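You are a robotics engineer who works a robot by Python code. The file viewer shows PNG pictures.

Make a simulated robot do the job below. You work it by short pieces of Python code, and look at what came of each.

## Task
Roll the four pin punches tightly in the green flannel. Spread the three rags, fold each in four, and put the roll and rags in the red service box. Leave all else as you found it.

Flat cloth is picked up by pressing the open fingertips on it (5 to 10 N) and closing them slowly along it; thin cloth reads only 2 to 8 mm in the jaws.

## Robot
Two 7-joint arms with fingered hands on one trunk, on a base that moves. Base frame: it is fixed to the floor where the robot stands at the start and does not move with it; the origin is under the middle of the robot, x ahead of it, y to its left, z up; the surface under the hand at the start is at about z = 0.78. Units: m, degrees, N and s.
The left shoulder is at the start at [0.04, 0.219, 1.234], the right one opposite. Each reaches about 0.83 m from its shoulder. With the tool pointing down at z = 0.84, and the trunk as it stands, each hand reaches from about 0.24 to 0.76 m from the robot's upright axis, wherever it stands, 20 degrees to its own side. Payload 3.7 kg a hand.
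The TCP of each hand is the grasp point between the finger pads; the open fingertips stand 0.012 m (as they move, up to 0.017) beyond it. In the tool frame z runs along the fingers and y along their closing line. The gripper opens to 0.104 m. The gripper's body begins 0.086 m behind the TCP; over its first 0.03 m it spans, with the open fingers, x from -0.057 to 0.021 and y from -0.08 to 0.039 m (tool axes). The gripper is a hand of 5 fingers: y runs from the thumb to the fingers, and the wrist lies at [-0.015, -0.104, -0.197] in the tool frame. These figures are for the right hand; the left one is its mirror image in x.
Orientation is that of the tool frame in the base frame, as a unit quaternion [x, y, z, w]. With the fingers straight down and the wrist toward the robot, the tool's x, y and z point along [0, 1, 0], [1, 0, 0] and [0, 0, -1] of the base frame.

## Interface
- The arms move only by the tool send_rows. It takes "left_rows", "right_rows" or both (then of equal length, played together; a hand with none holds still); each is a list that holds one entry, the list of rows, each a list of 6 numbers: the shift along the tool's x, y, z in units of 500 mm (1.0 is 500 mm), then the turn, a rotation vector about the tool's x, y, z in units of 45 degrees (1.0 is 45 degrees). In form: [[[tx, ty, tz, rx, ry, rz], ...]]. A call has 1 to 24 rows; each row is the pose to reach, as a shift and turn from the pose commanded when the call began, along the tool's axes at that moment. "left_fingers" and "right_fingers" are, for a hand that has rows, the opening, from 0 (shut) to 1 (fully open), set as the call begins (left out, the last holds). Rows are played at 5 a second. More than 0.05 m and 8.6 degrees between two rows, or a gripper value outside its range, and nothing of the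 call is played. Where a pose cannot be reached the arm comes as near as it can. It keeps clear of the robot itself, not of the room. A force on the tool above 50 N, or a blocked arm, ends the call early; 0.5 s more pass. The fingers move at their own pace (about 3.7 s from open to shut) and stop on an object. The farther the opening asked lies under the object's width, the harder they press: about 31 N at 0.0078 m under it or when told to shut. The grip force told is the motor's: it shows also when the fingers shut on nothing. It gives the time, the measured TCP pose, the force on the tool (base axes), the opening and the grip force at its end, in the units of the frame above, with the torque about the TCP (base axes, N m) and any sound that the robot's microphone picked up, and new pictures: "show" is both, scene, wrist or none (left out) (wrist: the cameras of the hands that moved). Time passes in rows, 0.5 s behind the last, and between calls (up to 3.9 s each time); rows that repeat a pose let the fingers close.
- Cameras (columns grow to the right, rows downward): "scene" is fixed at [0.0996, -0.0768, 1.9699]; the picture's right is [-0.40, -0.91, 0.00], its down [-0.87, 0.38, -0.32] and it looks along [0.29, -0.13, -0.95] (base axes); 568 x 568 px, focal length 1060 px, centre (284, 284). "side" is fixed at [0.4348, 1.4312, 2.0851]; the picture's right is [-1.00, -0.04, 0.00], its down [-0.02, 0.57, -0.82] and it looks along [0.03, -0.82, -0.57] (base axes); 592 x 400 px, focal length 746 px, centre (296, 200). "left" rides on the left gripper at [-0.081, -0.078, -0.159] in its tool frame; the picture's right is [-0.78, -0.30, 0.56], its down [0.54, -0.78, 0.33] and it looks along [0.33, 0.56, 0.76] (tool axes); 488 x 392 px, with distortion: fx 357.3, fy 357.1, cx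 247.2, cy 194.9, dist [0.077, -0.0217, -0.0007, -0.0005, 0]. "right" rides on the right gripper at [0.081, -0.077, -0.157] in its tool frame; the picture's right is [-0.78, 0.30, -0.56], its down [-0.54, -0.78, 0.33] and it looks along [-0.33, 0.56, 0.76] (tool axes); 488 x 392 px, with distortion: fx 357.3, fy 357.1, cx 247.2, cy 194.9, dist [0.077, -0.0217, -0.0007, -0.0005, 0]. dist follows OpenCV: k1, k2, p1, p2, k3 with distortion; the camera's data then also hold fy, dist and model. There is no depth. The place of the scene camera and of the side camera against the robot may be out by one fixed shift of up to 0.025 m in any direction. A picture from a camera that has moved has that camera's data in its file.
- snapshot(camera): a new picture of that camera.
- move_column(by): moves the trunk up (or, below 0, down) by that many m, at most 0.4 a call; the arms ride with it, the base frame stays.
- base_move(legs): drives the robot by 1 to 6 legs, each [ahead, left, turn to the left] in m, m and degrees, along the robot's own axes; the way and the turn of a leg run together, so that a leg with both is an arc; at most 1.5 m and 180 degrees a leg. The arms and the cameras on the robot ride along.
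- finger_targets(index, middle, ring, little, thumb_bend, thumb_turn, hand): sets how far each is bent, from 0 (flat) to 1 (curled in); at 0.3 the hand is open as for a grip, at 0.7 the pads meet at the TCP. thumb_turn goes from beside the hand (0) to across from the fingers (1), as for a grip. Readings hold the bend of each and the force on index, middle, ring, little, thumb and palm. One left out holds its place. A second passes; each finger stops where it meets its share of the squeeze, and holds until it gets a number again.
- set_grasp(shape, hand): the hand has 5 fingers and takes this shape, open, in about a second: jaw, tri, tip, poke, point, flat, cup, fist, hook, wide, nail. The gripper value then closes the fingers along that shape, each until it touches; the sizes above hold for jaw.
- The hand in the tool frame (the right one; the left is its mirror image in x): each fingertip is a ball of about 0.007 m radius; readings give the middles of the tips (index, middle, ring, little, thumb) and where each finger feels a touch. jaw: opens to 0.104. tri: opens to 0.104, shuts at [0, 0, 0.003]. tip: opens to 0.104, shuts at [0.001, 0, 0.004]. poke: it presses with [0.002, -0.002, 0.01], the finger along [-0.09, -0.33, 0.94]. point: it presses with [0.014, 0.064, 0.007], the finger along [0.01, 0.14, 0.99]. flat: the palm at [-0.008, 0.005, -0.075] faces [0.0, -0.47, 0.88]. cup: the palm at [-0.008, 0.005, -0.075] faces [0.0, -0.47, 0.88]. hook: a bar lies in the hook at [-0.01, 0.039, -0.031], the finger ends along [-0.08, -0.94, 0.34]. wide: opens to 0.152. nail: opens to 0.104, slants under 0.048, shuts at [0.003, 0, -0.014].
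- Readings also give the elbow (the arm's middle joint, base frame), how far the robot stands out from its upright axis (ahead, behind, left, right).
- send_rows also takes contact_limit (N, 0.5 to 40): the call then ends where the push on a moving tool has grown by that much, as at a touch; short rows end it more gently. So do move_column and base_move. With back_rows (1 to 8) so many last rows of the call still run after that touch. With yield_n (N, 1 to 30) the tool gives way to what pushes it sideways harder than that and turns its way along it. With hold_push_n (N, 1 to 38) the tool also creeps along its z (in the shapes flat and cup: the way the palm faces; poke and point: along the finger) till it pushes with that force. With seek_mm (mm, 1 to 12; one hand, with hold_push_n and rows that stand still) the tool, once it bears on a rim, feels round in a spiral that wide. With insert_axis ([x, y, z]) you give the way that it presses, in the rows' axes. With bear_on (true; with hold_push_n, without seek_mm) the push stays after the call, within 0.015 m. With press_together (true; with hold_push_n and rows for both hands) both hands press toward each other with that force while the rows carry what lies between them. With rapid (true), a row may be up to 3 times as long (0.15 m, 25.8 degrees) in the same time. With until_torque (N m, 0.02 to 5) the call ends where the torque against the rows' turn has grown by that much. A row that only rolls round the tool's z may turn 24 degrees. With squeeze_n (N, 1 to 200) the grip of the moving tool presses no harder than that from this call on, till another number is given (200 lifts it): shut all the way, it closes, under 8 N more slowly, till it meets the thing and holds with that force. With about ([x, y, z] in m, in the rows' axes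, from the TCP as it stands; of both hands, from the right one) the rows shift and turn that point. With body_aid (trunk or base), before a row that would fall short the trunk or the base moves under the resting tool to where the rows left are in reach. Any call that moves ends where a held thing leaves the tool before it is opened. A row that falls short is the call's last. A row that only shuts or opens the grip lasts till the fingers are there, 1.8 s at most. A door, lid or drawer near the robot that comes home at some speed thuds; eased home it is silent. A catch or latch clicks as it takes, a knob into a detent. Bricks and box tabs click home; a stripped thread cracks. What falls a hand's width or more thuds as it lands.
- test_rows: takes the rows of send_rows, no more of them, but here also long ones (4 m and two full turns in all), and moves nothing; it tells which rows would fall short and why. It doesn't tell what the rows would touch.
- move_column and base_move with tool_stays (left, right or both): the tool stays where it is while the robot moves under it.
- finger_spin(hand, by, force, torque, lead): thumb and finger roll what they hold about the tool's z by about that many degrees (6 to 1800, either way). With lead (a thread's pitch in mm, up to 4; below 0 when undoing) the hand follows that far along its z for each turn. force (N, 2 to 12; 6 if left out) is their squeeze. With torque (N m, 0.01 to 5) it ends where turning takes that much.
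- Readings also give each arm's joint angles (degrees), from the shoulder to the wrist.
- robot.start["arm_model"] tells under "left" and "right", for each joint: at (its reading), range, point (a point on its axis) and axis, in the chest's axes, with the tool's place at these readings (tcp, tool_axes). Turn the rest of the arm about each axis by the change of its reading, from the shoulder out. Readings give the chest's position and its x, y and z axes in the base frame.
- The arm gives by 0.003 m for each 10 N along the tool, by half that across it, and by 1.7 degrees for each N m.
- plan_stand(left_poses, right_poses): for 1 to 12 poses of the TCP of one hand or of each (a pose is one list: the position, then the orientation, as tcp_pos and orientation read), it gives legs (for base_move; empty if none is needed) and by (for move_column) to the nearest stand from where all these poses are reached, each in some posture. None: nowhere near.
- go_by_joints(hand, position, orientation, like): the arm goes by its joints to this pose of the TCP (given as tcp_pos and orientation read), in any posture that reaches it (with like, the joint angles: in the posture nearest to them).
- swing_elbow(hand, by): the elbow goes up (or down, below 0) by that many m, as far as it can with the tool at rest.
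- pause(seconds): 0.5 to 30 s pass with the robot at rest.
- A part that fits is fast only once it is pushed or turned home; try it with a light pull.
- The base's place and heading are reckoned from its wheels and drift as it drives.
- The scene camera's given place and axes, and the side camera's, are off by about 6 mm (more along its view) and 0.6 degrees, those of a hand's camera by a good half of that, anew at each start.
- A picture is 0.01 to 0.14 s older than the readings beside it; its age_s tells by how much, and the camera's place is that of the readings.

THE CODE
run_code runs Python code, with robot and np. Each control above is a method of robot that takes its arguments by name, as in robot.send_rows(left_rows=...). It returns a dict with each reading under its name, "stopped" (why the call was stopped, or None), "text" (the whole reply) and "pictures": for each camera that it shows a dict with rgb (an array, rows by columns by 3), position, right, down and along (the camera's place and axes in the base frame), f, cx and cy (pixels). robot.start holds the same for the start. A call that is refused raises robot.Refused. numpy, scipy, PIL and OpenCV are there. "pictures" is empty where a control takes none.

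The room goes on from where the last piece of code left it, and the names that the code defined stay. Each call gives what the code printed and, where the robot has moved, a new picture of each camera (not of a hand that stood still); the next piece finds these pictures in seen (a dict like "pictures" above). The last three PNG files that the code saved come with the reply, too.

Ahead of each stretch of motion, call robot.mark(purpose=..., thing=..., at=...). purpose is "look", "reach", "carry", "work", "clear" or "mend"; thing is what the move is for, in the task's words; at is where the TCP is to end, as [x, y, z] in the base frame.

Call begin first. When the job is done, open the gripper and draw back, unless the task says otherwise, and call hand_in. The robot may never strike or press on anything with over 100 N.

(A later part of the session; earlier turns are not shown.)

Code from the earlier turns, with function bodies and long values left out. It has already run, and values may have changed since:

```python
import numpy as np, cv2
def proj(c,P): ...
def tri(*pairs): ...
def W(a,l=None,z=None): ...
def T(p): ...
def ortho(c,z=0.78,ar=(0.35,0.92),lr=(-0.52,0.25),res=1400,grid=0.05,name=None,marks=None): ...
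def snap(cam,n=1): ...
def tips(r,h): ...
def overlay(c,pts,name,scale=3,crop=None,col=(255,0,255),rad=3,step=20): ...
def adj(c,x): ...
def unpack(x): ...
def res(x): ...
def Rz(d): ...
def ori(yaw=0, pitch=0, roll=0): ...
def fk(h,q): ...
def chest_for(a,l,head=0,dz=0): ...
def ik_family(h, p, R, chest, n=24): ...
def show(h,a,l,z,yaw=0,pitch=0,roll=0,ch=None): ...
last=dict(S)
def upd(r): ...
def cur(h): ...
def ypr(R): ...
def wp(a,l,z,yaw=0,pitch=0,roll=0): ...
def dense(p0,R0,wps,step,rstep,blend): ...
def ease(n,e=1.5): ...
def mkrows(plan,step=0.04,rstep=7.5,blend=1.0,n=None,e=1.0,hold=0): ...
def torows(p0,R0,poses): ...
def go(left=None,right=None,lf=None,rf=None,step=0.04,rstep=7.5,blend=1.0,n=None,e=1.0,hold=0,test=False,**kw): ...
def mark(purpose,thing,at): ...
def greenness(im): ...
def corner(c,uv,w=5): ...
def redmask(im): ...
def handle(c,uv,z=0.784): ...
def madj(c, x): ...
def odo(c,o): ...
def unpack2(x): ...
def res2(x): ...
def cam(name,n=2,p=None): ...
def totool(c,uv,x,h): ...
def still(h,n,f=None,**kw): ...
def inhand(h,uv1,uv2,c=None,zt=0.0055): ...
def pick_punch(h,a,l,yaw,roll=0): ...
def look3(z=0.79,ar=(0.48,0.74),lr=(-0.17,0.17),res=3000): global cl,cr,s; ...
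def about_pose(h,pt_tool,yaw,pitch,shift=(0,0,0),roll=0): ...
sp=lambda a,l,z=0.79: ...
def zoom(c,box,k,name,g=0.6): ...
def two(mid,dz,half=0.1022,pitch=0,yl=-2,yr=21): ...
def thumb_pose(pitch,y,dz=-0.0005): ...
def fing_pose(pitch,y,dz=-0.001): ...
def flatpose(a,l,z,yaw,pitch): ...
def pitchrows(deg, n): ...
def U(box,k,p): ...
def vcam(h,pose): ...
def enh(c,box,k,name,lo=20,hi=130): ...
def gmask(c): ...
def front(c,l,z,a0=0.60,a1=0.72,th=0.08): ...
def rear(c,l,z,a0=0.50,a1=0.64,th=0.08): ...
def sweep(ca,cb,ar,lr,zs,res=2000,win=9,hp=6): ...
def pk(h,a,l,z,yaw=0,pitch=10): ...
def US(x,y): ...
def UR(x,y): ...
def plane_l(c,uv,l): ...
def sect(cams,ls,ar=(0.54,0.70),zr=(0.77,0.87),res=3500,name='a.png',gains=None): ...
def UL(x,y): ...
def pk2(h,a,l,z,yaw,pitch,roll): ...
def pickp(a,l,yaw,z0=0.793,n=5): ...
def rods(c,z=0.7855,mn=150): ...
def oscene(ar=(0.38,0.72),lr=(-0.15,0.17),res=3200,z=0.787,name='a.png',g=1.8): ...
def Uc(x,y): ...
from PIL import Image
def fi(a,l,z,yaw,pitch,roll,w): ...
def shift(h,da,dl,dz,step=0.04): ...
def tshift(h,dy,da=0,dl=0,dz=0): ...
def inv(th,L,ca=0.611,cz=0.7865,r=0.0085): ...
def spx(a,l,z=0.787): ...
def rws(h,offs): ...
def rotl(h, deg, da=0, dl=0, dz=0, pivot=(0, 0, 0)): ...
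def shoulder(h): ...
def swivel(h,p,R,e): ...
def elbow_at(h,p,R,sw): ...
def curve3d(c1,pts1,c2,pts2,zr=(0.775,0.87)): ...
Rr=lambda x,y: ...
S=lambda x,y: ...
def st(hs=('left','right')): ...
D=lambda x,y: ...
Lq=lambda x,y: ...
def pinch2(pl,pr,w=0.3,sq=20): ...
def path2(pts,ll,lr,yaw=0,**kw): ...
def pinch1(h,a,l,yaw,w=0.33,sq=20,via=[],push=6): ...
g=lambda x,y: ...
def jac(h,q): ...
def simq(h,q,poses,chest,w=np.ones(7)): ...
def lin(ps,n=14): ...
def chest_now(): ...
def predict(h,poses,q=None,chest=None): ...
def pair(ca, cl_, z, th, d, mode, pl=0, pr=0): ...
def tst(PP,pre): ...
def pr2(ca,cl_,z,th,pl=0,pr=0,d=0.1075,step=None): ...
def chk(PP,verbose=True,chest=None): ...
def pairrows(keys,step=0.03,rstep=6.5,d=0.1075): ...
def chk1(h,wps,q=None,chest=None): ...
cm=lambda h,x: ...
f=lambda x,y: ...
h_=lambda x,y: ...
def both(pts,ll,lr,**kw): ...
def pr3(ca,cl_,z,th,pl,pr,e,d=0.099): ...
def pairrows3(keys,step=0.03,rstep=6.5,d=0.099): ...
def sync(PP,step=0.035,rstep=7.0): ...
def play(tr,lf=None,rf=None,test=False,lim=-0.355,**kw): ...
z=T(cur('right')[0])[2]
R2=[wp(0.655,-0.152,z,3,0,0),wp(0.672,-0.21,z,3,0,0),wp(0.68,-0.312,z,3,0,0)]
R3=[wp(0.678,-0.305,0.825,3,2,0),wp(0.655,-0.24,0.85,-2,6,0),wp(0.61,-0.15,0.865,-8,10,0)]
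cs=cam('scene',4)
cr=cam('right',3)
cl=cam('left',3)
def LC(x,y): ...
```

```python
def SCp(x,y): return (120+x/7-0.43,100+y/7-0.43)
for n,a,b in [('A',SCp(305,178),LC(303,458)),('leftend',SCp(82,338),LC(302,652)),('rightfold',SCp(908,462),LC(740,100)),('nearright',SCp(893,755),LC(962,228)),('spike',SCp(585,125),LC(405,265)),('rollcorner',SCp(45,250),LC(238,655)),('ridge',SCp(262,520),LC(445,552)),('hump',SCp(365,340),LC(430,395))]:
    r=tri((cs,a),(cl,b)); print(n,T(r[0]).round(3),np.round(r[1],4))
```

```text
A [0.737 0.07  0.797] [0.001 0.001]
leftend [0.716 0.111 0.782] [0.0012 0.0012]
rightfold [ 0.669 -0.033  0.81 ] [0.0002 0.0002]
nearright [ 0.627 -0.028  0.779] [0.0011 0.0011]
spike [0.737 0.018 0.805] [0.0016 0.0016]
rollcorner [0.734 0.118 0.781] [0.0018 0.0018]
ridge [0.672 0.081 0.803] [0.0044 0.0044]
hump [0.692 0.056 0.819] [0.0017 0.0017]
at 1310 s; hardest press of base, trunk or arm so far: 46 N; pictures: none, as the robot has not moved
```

```python
L1=[wp(0.60,0.11,0.89,-22,8,0),wp(0.652,0.05,0.845,-10,2,0),wp(0.655,0.048,0.803,-10,0,0)+(0.014,)]
go(left=L1,right=[wp(0.58,-0.19,0.88,-5,14,0)],test='q',step=0.035)
mark('reach','purple rag',[0.655,0.048,0.80])
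go(left=L1,right=[wp(0.58,-0.19,0.88,-5,14,0)],lf=0.2,step=0.035); st()
still('left',4,None,hold_push_n=4); st('left')
z=T(cur('left')[0])[2]
mark('carry','purple rag',[0.53,0.035,z])
go(left=[wp(0.61,0.035,z,-10,0,0)],step=0.015,hold_push_n=4); st('left')
upd(robot.base_move(legs=[[-0.08,0,0]])); st()
print(T(np.array(last['chest position'])))
cs=cam('scene',3); cl=cam('left',3)
```

```text
left n 10 elbow l min 0.318 max 0.520 zmin 1.028 zmax 1.091 amax 0.387 wrist l min 0.081 q end [ 51.   7. -72.  71.  20. -63.  55.] margin [117.  30.  75.  22. 128.  46. 116.]
right n 10 elbow l min -0.341 max -0.297 zmin 0.960 zmax 0.978 amax 0.230 wrist l min -0.192 q end [  5.  39. -19. 119.   9. -66.  41.] margin [ 71.  53. 123.  25. 155.  42. 130.]
left tcp [0.6549 0.0464 0.8034] ypr [-10.1   0.1   0.2] F [ 0.  -0.3  1.4] w 0.0213 gf 0.0 ff [0.0, 0.0, 0.1, 0.0, 0.0, 0.0] elbow [0.382 0.318 1.027] q [50.4, 7.8, -71.4, 72.0, 19.5, -63.9, 55.0]
right tcp [ 0.5802 -0.1902  0.8793] ypr [-5.  13.7 -0.4] F [-0.2  0.2  0.7] w 0.0348 gf 0.1 ff [0.0, 0.0, 0.0, 0.0, 0.1, 0.0] elbow [ 0.188 -0.34   0.975] q [5.5, 38.7, -18.7, 120.2, 7.7, -67.7, 41.2]
   t 1313.4 stopped None
left tcp [0.655  0.0464 0.8001] ypr [-10.1   0.2   0.1] F [0.2 0.3 1.5] w 0.0213 gf 0.0 ff [0.1, 0.0, 0.0, 0.0, 0.0, 0.0] elbow [0.382 0.317 1.026] q [50.2, 7.6, -71.5, 71.4, 19.2, -63.4, 55.0]
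   t 1314.6 stopped None
left tcp [0.6094 0.0352 0.7983] ypr [-10.   -0.1   0.1] F [0.7 0.1 3.1] w 0.0213 gf 0.0 ff [0.0, 0.0, 0.0, 0.1, 0.0, 0.0] elbow [0.367 0.326 1.01 ] q [46.2, 9.2, -72.5, 81.1, 14.9, -69.6, 59.6]
   t 1316.2 stopped None
left tcp [0.5303 0.0342 0.7976] ypr [-10.1  -0.2   0.1] F [ 0.  -0.3  2.5] w 0.0159 gf 0.8 ff [0.0, 0.1, 0.0, 0.1, 0.0, 0.0] elbow [0.287 0.325 1.01 ] q [46.2, 9.2, -72.5, 81.0, 15.1, -69.5, 59.5]
right tcp [ 0.5012 -0.1914  0.8796] ypr [-5.  13.7 -0.4] F [-0.3  0.3  0.6] w 0.0348 gf 0.0 ff [0.0, 0.0, 0.0, 0.0, 0.0, 0.1] elbow [ 0.109 -0.341  0.975] q [5.6, 38.7, -18.8, 120.1, 7.7, -67.7, 41.1]
   t 1320.0 stopped None
[0.0211 0.0676 1.2234]
at 1320 s; hardest press of base, trunk or arm so far: 46 N; pictures: scene, right, left, side
```

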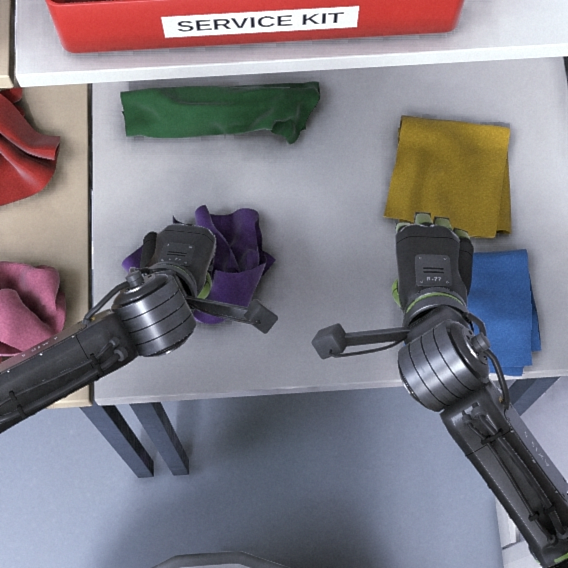

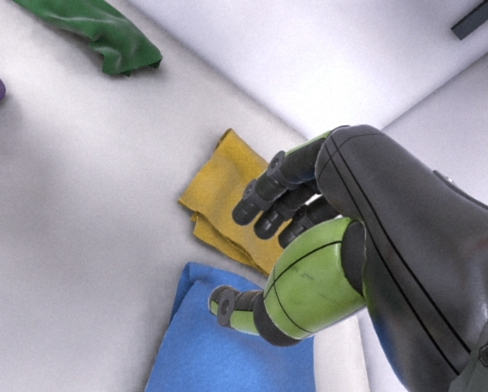

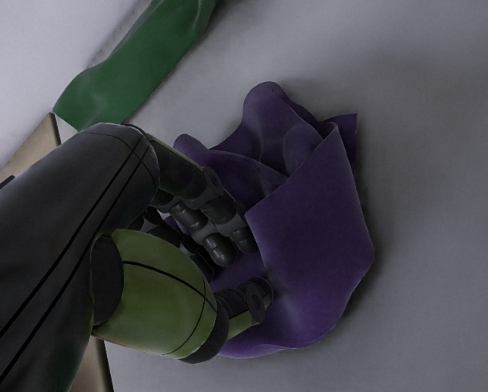

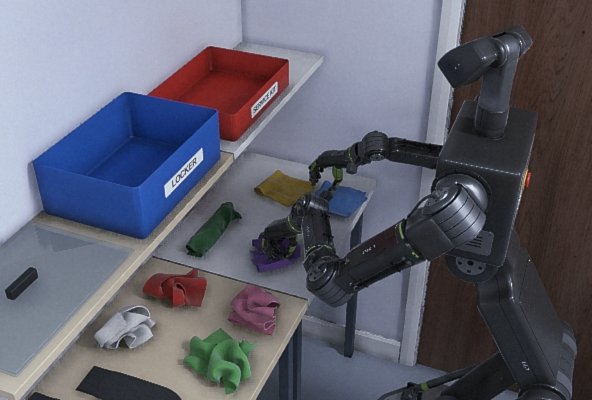

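```python
mark('reach','purple rag corner',[0.53,0.135,0.875])
go(left=[wp(0.53,0.045,0.845,-12,3,0),wp(0.53,0.135,0.875,-22,10,0)],lf=0.3,step=0.03); st('left')
cs=cam('scene',4); cl=cam('left',3); cd=cam('side',3)
oscene((0.44,0.68),(-0.10,0.16),3600,name='a.png',g=2.2)
enh(cl,(180,60,488,360),3,'b.png',10,130)
```

```text
left tcp [0.5302 0.1357 0.8757] ypr [-21.8   9.9  -0.3] F [-0.2 -0.1  0.3] w 0.0291 gf 0.1 ff [0.1, 0.0, 0.1, 0.0, 0.0, 0.1] elbow [0.258 0.454 1.043] q [47.0, 34.0, -68.3, 105.7, 22.0, -59.7, 49.0]
   t 1321.7 stopped None
at 1322 s; hardest press of base, trunk or arm so far: 46 N; pictures: scene, left, side, a.png, b.png
```

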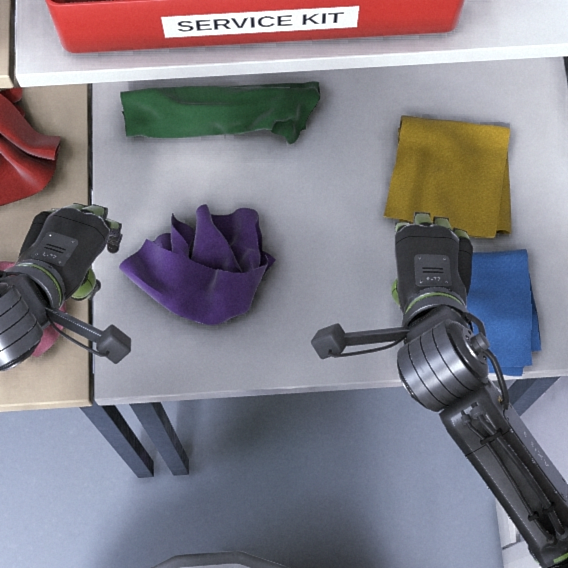

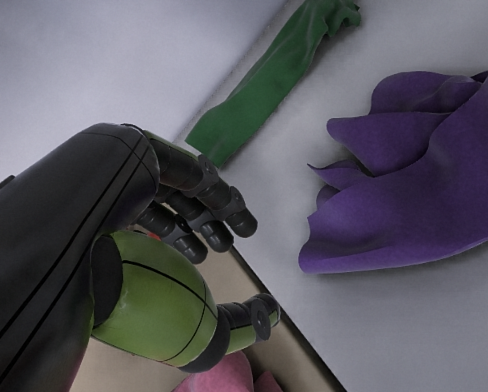

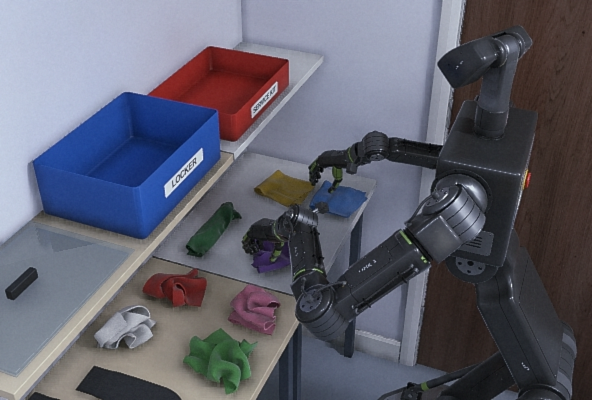

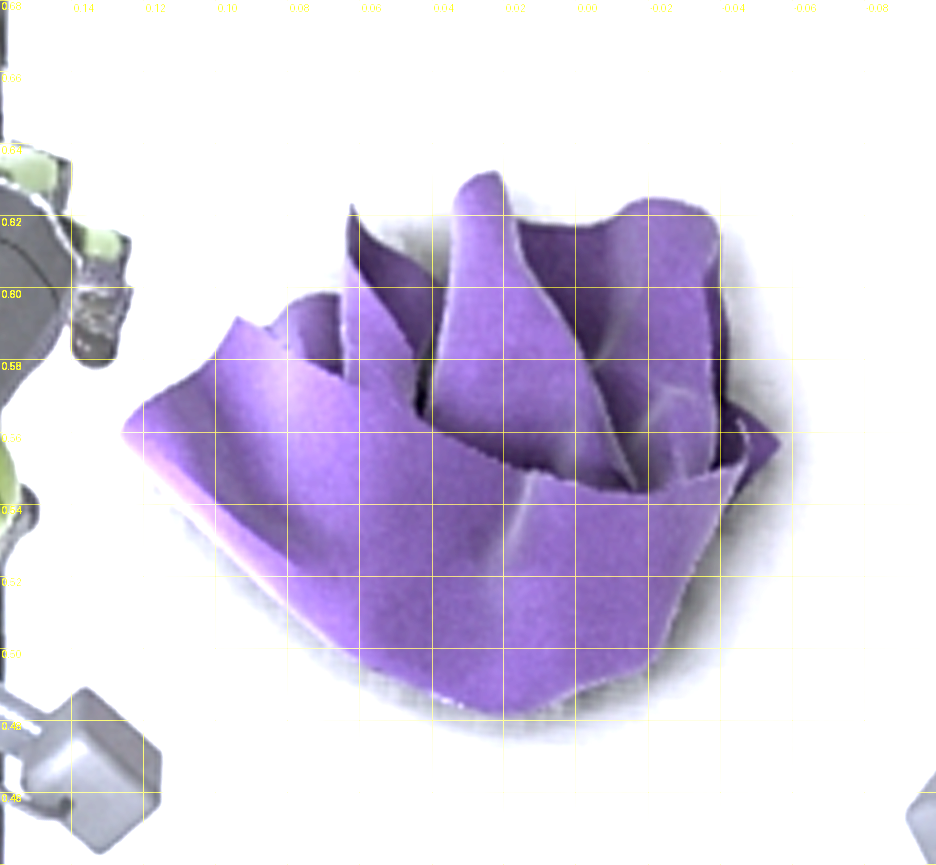

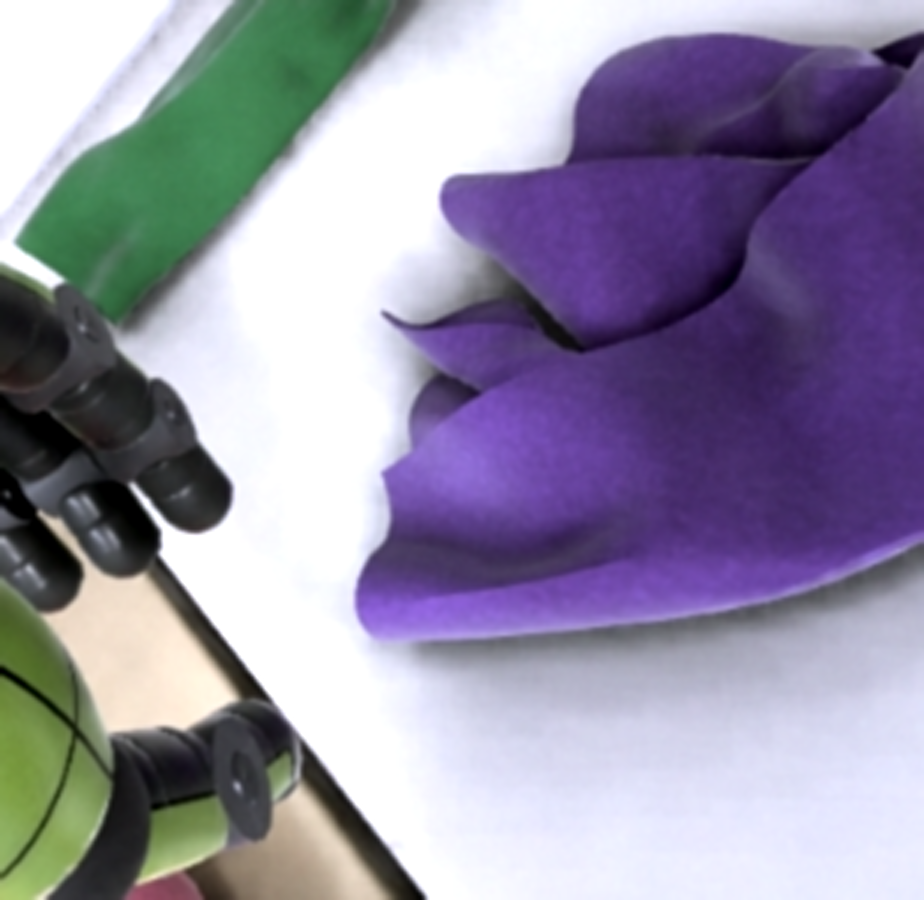

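```python
cs=cam('scene',8); cl=cam('left',6)
enh(cs,(135,195,215,275),12,'a.png',10,130)
enh(cl,(290,130,390,230),10,'b.png',10,110)
```

```text
at 1322 s; hardest press of base, trunk or arm so far: 46 N; pictures: a.png, b.png
```

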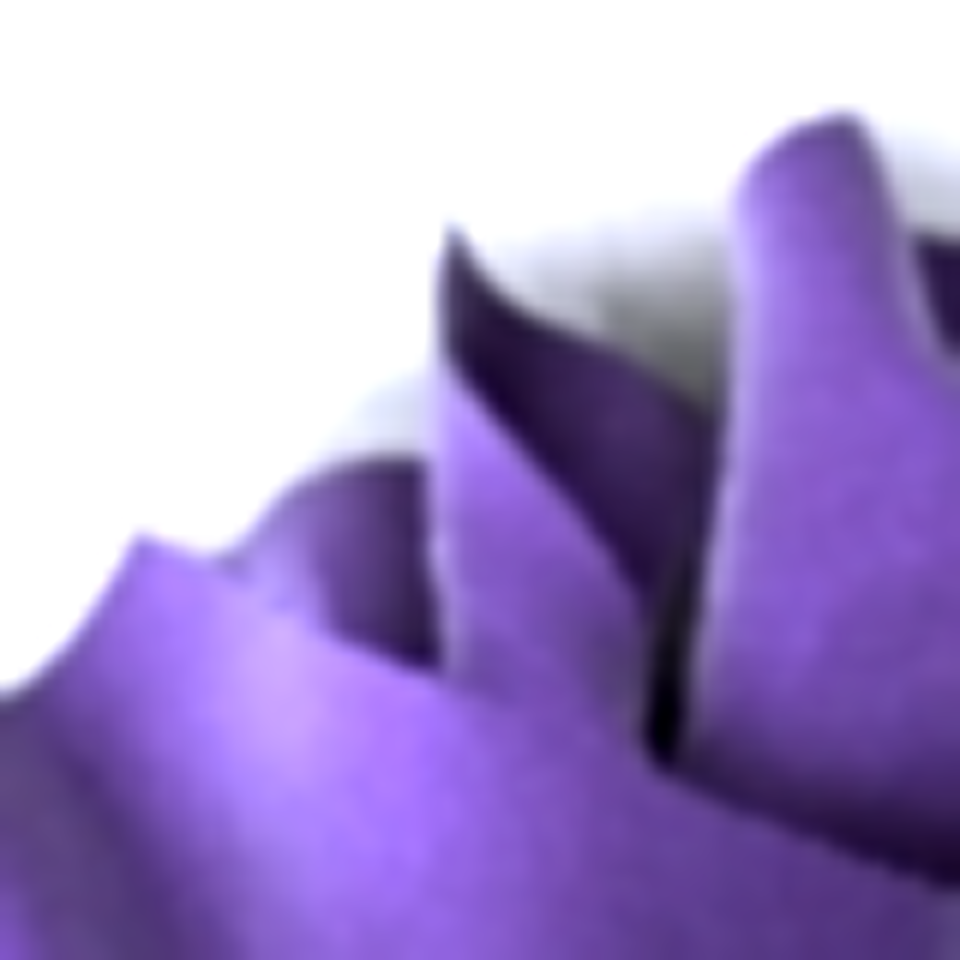

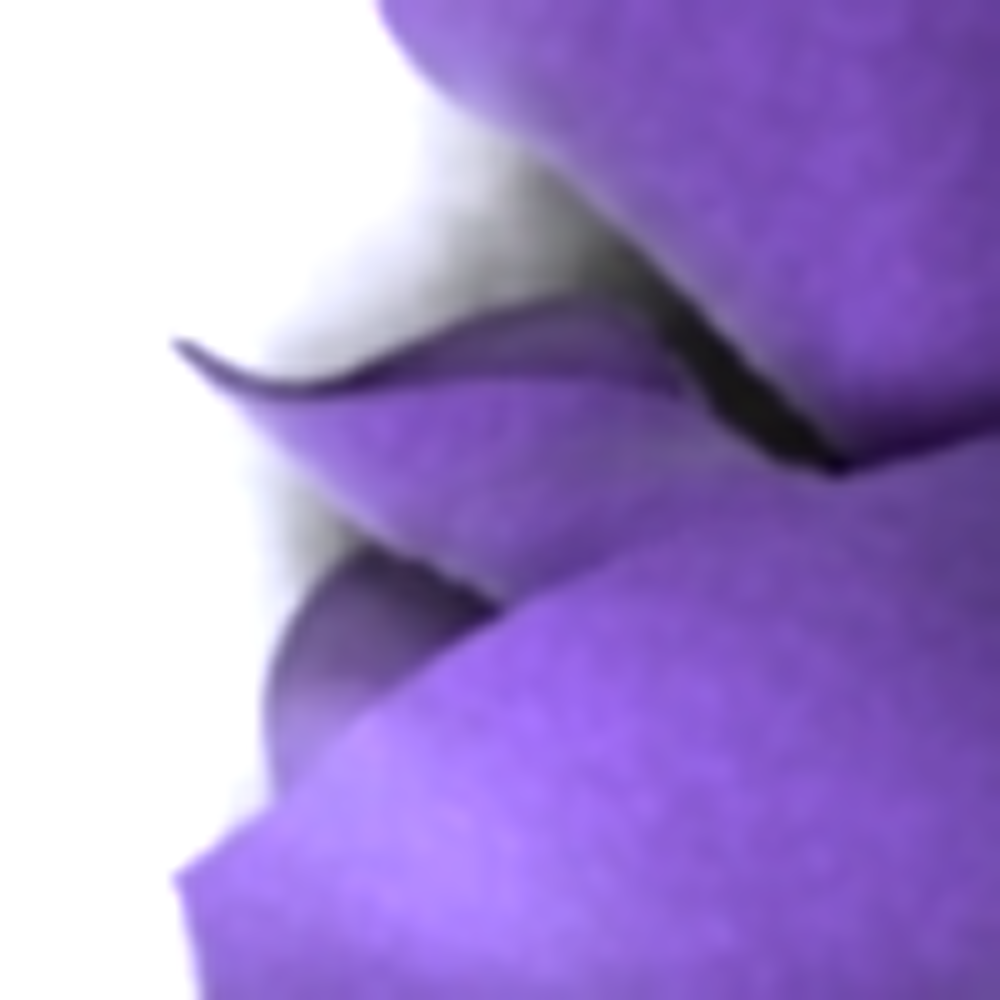

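```python
def SCp(x,y): return (135+x/12-0.46,195+y/12-0.46)
def LC(x,y): return (290+x/10-0.45,130+y/10-0.45)
for n,a,b in [('Etip',SCp(452,222),LC(175,342)),('A',SCp(143,535),LC(175,878))]:
    r=tri((cs,a),(cl,b)); print(n,T(r[0]).round(3),np.round(r[1],4))
def ctri(p,curve):
    best=None
    C=np.array(curve,float)
    for i in range(len(C)-1):
        for t in np.linspace(0,1,15):
            q=C[i]*(1-t)+C[i+1]*t
            r=tri((cs,SCp(*p)),(cl,LC(*q)))
            if best is None or r[1][0]<best[1][0]: best=r
    return T(best[0]).round(3),round(float(best[1][0]),4)
top=[(175,342),(240,390),(310,402),(420,382),(560,378),(690,392)]
low=[(175,342),(240,380),(330,380),(450,325),(570,297),(650,330)]
for p in [(448,350),(520,440),(600,540),(640,600)]: print('top',p,ctri(p,top))
for p in [(510,300),(610,350),(700,410)]: print('low',p,ctri(p,low))
```

```text
Etip [0.618 0.062 0.8  ] [0.0005 0.0005]
A [0.593 0.095 0.784] [0.001 0.001]
top (448, 350) (array([0.603, 0.062, 0.803]), 0.0)
top (520, 440) (array([0.593, 0.055, 0.802]), 0.0001)
top (600, 540) (array([0.584, 0.048, 0.8  ]), 0.0001)
top (640, 600) (array([0.578, 0.044, 0.797]), 0.0001)
low (510, 300) (array([0.614, 0.057, 0.789]), 0.0001)
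low (610, 350) (array([0.609, 0.047, 0.787]), 0.0)
low (700, 410) (array([0.603, 0.039, 0.783]), 0.0)
at 1322 s; hardest press of base, trunk or arm so far: 46 N; pictures: none, as the robot has not moved
```

```python
L1=[wp(0.575,0.09,0.86,-60,4,0),wp(0.604,0.059,0.835,-90,0,0),wp(0.604,0.059,0.822,-90,0,0)+(0.012,)]
go(left=L1,test='q',step=0.03)
mark('reach','purple rag corner',[0.604,0.059,0.797])
go(left=L1,lf=0.2,step=0.03); st('left')
cs=cam('scene',3); cl=cam('left',5)
tp=T(np.array(tips(last,'left')).T).T; print(tp.round(3))
im=cl['rgb'].copy()
enh(cl,(170,170,350,370),5,'b.png',10,120)
im=np.array(Image.open('b.png'))
for p,c in [((0.618,0.062,0.80),(255,0,0)),((0.603,0.062,0.803),(255,255,0)),((0.584,0.048,0.80),(255,255,0)),((0.603,0.039,0.783),(0,255,0)),((0.593,0.095,0.784),(0,255,255))]:
    u=(proj(cl,W(*p))[0]-[170,170]+0.5)*5; cv2.circle(im,tuple(int(x) for x in u),6,c,2)
Image.fromarray(im).save('b.png')
```

```text
left n 12 elbow l min 0.228 max 0.453 zmin 1.048 zmax 1.119 amax 0.349 wrist l min 0.163 q end [ 68.  -9. -70.   9. 103. -66. -87.] margin [101.  14.  68.   7.  61.  49.  85.]
left tcp [0.6053 0.0574 0.821 ] ypr [-90.2  -0.    0.1] F [-0.2 -0.2  0.6] w 0.0211 gf 0.0 ff [0.1, 0.0, 0.0, 0.1, 0.0, 0.0] elbow [0.348 0.231 1.115] q [68.4, -7.9, -71.6, 10.8, 104.1, -65.5, -86.6]
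   t 1324.6 stopped None
[[0.6   0.04  0.817]
 [0.616 0.04  0.817]
 [0.632 0.039 0.821]
 [0.647 0.037 0.833]
 [0.605 0.076 0.818]]
at 1325 s; hardest press of base, trunk or arm so far: 46 N; pictures: scene, left, side, b.png
```

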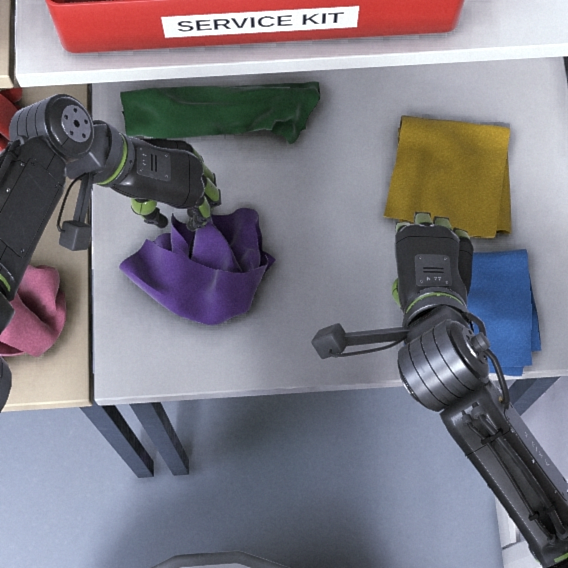

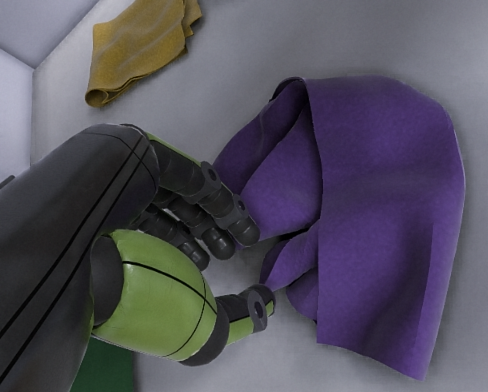

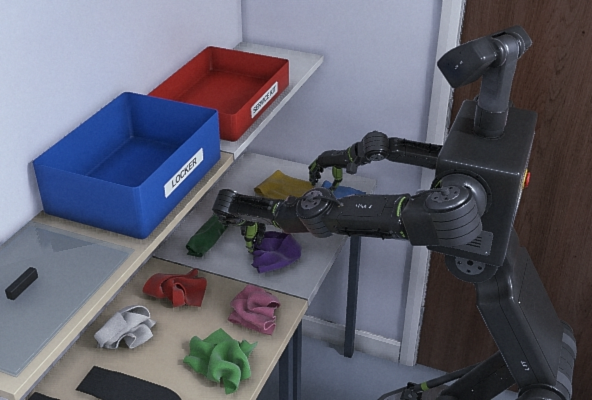

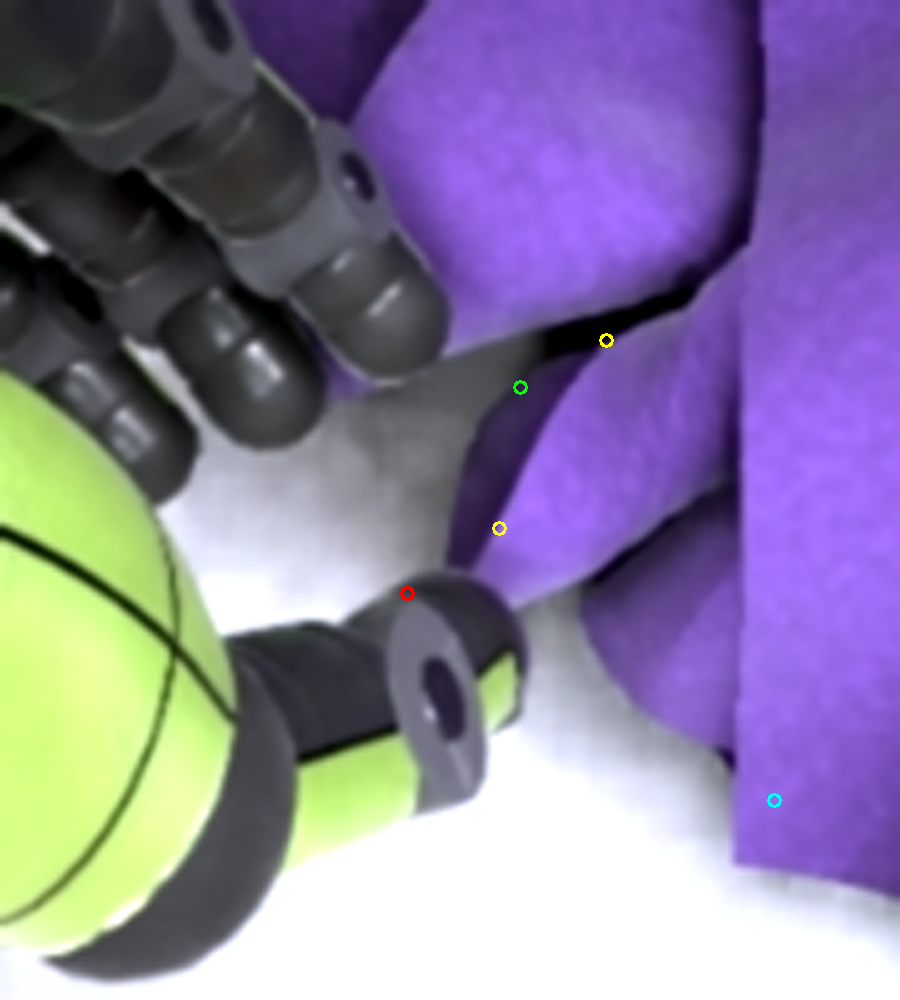

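```python
go(left=[wp(0.605,0.0615,0.821,-90,0,0)],n=2)
upd(robot.move_column(by=-0.024,contact_limit=5)); st()
cl=cam('left',3); enh(cl,(170,170,350,370),5,'a.png',10,120)
still('left',6,0.0,squeeze_n=28); st('left')
cl=cam('left',3); enh(cl,(170,170,350,370),5,'b.png',10,120)
```

```text
left tcp [0.6038 0.0628 0.7982] ypr [-90.1  -0.1  -0. ] F [ 0.  -0.1  0.6] w 0.0211 gf 0.0 ff [0.0, 0.1, 0.1, 0.1, 0.0, 0.0] elbow [0.35  0.254 1.084] q [67.3, -3.8, -72.0, 18.7, 102.6, -64.8, -82.5]
right tcp [ 0.5017 -0.1911  0.8563] ypr [-5.  13.9 -0.4] F [0.  0.2 0.7] w 0.0348 gf 0.1 ff [0.0, 0.0, 0.0, 0.1, 0.0, 0.0] elbow [ 0.109 -0.341  0.951] q [5.6, 38.7, -18.7, 120.3, 7.7, -67.8, 41.1]
   t 1328.4 stopped None
left tcp [0.6038 0.0627 0.7983] ypr [-90.1  -0.1  -0. ] F [ 0.2 -0.3  0.9] w 0.0 gf 27.9 ff [0.1, 0.0, 0.0, 0.1, 0.0, 0.0] elbow [0.349 0.254 1.084] q [67.3, -3.8, -72.0, 18.6, 102.6, -64.8, -82.6]
   t 1331.2 stopped None
at 1332 s; hardest press of base, trunk or arm so far: 46 N; pictures: scene, right, left, side, a.png, b.png
```

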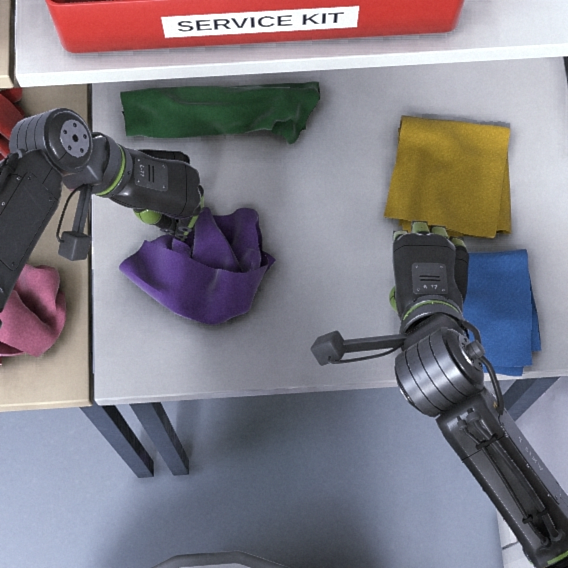

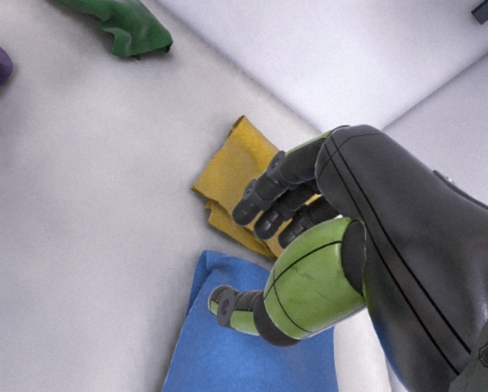

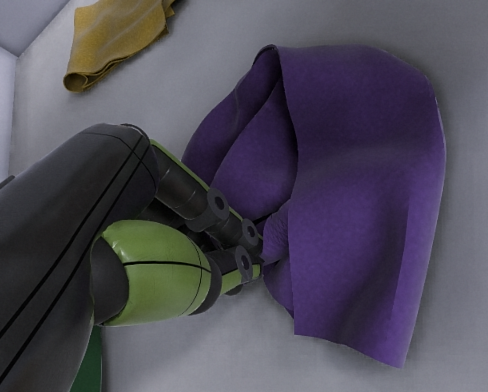

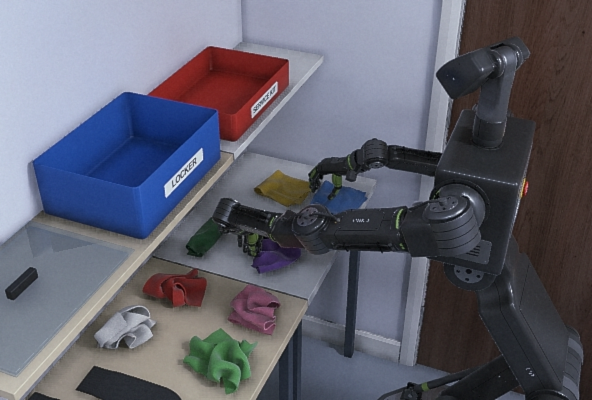

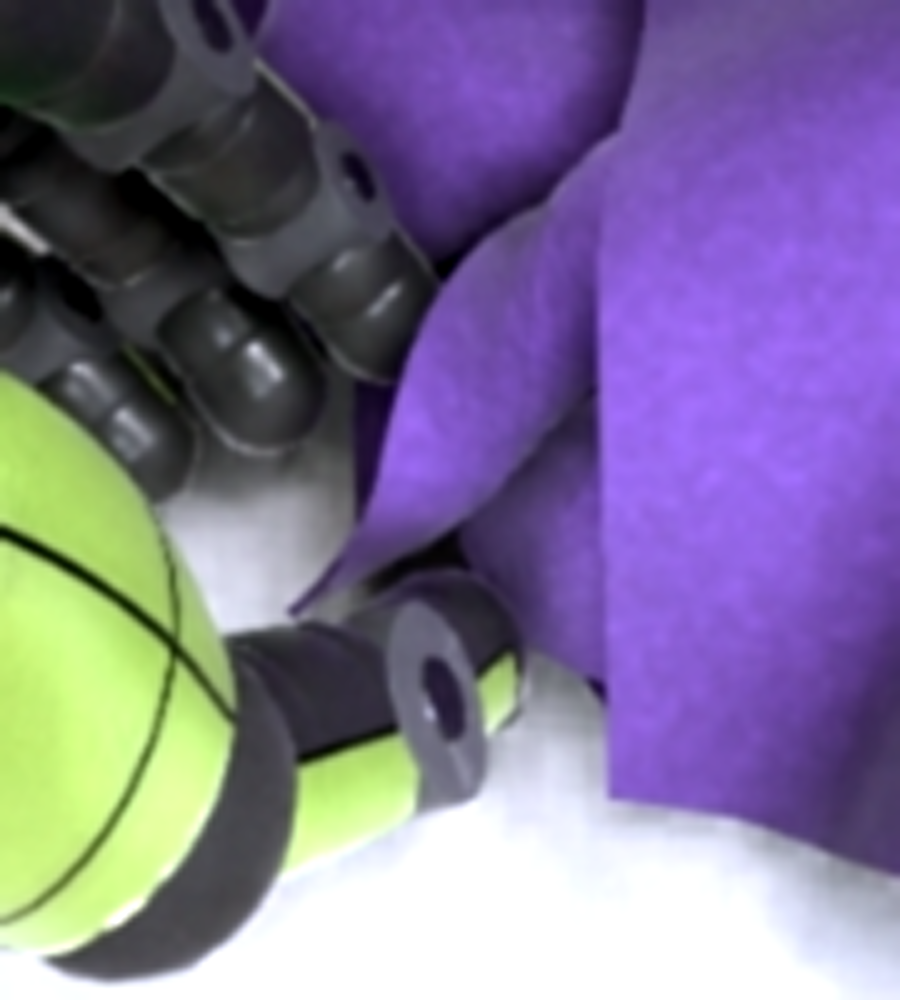

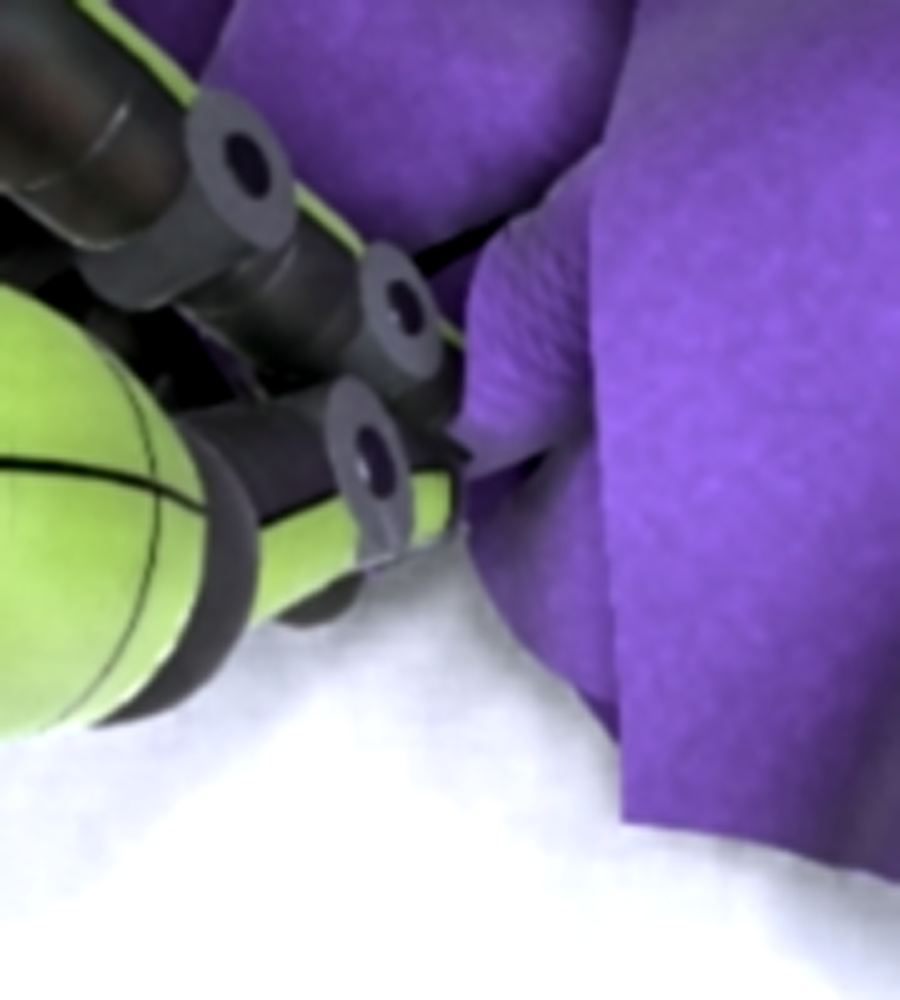

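```python
L1=[wp(0.595,0.063,0.825,-88,2,0)+(0.015,),wp(0.555,0.06,0.88,-72,10,0)]
go(left=L1,test='q',step=0.025)
mark('work','purple rag',[0.48,0.05,1.10])
go(left=L1,step=0.025); st('left')
cs=cam('scene',2); cl=cam('left',2)
```

```text
left n 6 elbow l min 0.263 max 0.406 zmin 1.072 zmax 1.082 amax 0.350 wrist l min 0.169 q end [ 65.  24. -76.  77.  90. -45. -32.] margin [103.  21.  71.  20.  62.  51.  92.]
left tcp [0.5537 0.0602 0.8797] ypr [-72.    9.9  -0. ] F [-0.1  0.3  0.5] w 0.0 gf 28.1 ff [0.0, 0.0, 0.1, 0.0, 0.1, 0.1] elbow [0.322 0.408 1.075] q [64.1, 24.8, -75.6, 78.5, 88.9, -45.4, -31.4]
   t 1334.7 stopped None
at 1335 s; hardest press of base, trunk or arm so far: 46 N; pictures: scene, left, side
```

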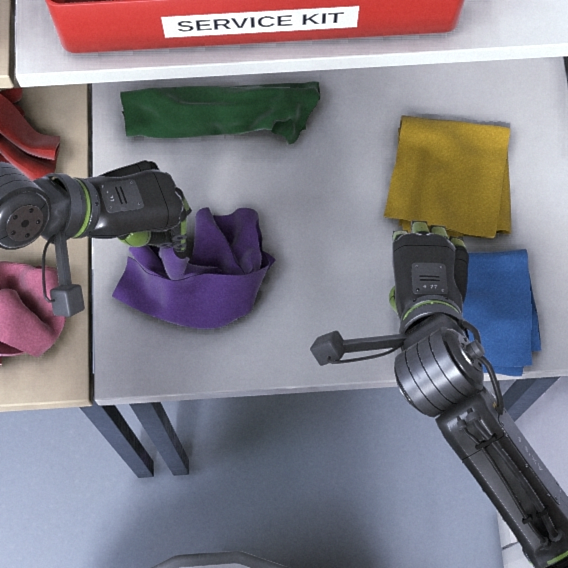

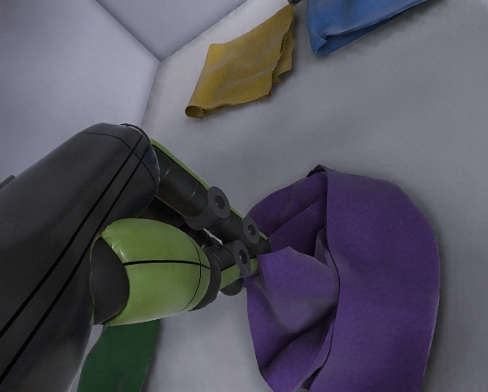

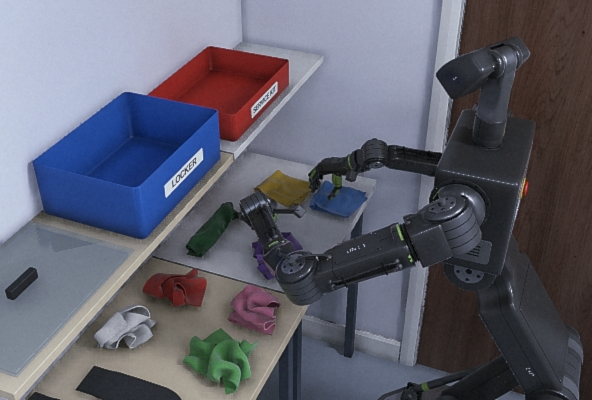

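```python
L1=[wp(0.515,0.05,0.95,-48,26,0),wp(0.495,0.04,1.03,-28,44,0),wp(0.49,0.035,1.115,-18,56,0)]
go(left=L1,test='q',step=0.03)
go(left=L1,step=0.03); st('left')
upd(robot.move_column(by=0.028)); st()
cs=cam('scene',3); cl=cam('left',3); cr=cam('right',3); cd=cam('side',4)
enh(cd,(230,130,370,300),6,'a.png',10,150)
```

```text
left n 12 elbow l min 0.349 max 0.454 zmin 0.960 zmax 1.077 amax 0.318 wrist l min 0.118 q end [ 38.  13. -57. 131. -26. -72.  49.] margin [103.  36.  70.  13.  79.  43. 123.]
left tcp [0.4899 0.0343 1.1155] ypr [-17.6  56.1  -0.1] F [ 0.5  1.  -0.4] w 0.0 gf 3.2 ff [0.1, 0.0, 0.1, 0.0, 0.1, 0.0] elbow [0.254 0.348 0.959] q [37.7, 13.1, -56.5, 131.0, -25.7, -72.3, 48.6]
   t 1337.7 stopped None
left tcp [0.4896 0.0343 1.1416] ypr [-17.8  56.   -0. ] F [ 0.3  0.9 -0.2] w 0.0 gf 2.7 ff [0.0, 0.0, 0.1, 0.0, 0.1, 0.0] elbow [0.254 0.349 0.986] q [37.5, 13.2, -56.7, 131.1, -25.9, -72.2, 48.7]
right tcp [ 0.5012 -0.1913  0.8826] ypr [-5.  13.7 -0.4] F [-0.3  0.2  0.7] w 0.0348 gf 0.0 ff [0.0, 0.0, 0.1, 0.0, 0.0, 0.0] elbow [ 0.109 -0.341  0.979] q [5.6, 38.7, -18.9, 120.0, 7.7, -67.6, 41.2]
   t 1338.7 stopped None
at 1339 s; hardest press of base, trunk or arm so far: 46 N; pictures: scene, right, left, side, a.png
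```

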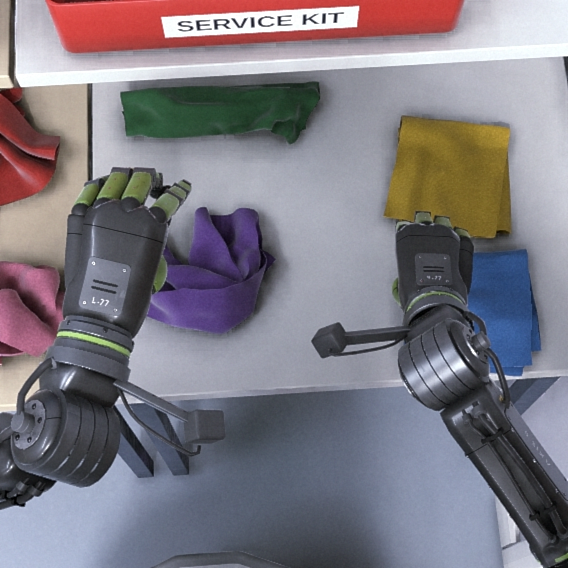

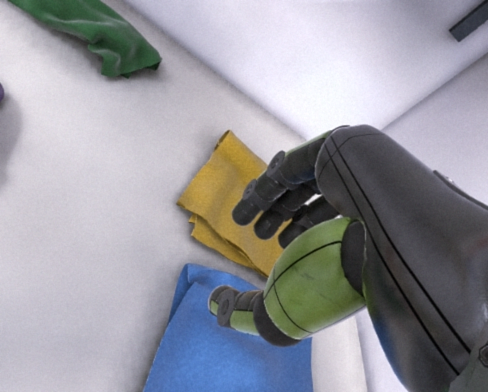

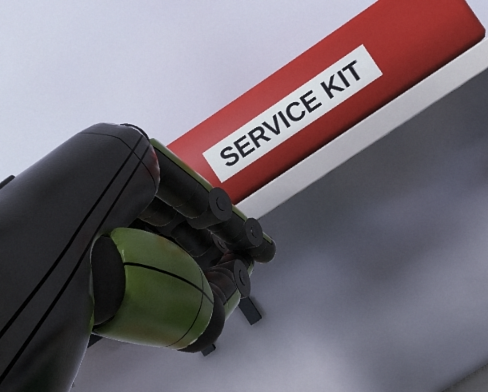

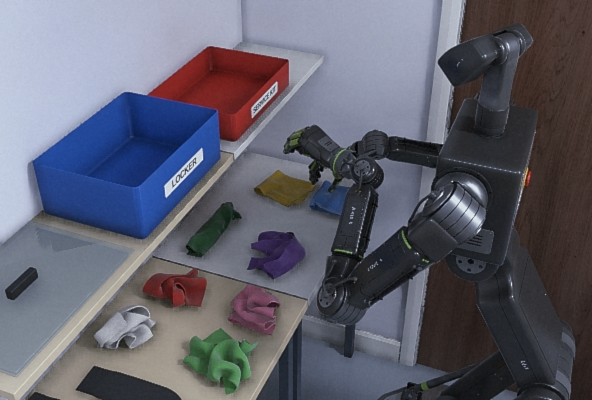

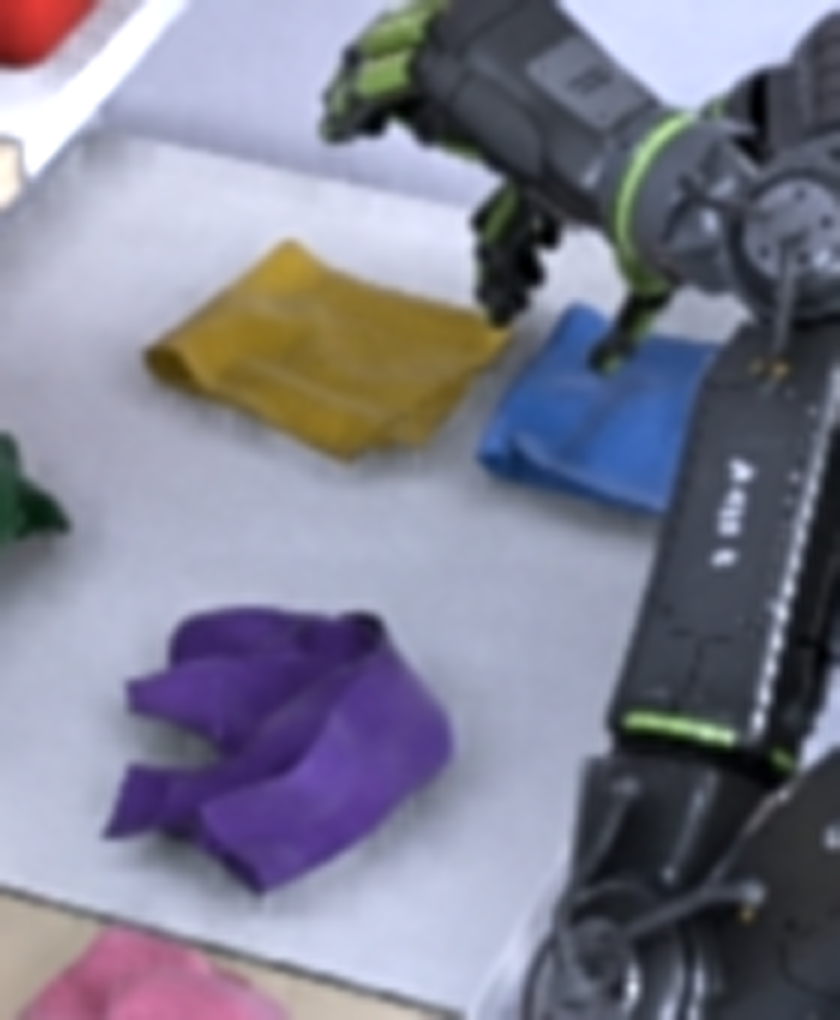

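```python
L1=[wp(0.50,0.10,1.03,-22,38,0),wp(0.51,0.165,0.90,-25,14,0)]
go(left=L1,test='q',step=0.04)
mark('mend','purple rag corner',[0.51,0.165,0.90])
go(left=L1,lf=0.35,step=0.04); st('left')
cs=cam('scene',4); cl=cam('left',4); cd=cam('side',3)
oscene((0.44,0.68),(-0.10,0.16),3600,name='a.png',g=2.2)
enh(cl,(220,60,488,360),3,'b.png',10,130)
```

```text
left n 8 elbow l min 0.362 max 0.479 zmin 0.986 zmax 1.027 amax 0.248 wrist l min 0.128 q end [ 36.  39. -56. 114.  22. -58.  39.] margin [ 99.  39.  91.  13. 141.  44. 123.]
left tcp [0.5109 0.1651 0.9006] ypr [-25.1  14.3   0.1] F [0.2 0.1 0.5] w 0.0348 gf 0.0 ff [0.1, 0.0, 0.0, 0.0, 0.0, 0.0] elbow [0.211 0.48  1.028] q [36.0, 39.4, -55.5, 114.4, 21.7, -57.6, 39.3]
   t 1341.1 stopped None
at 1341 s; hardest press of base, trunk or arm so far: 46 N; pictures: scene, left, side, a.png, b.png
```

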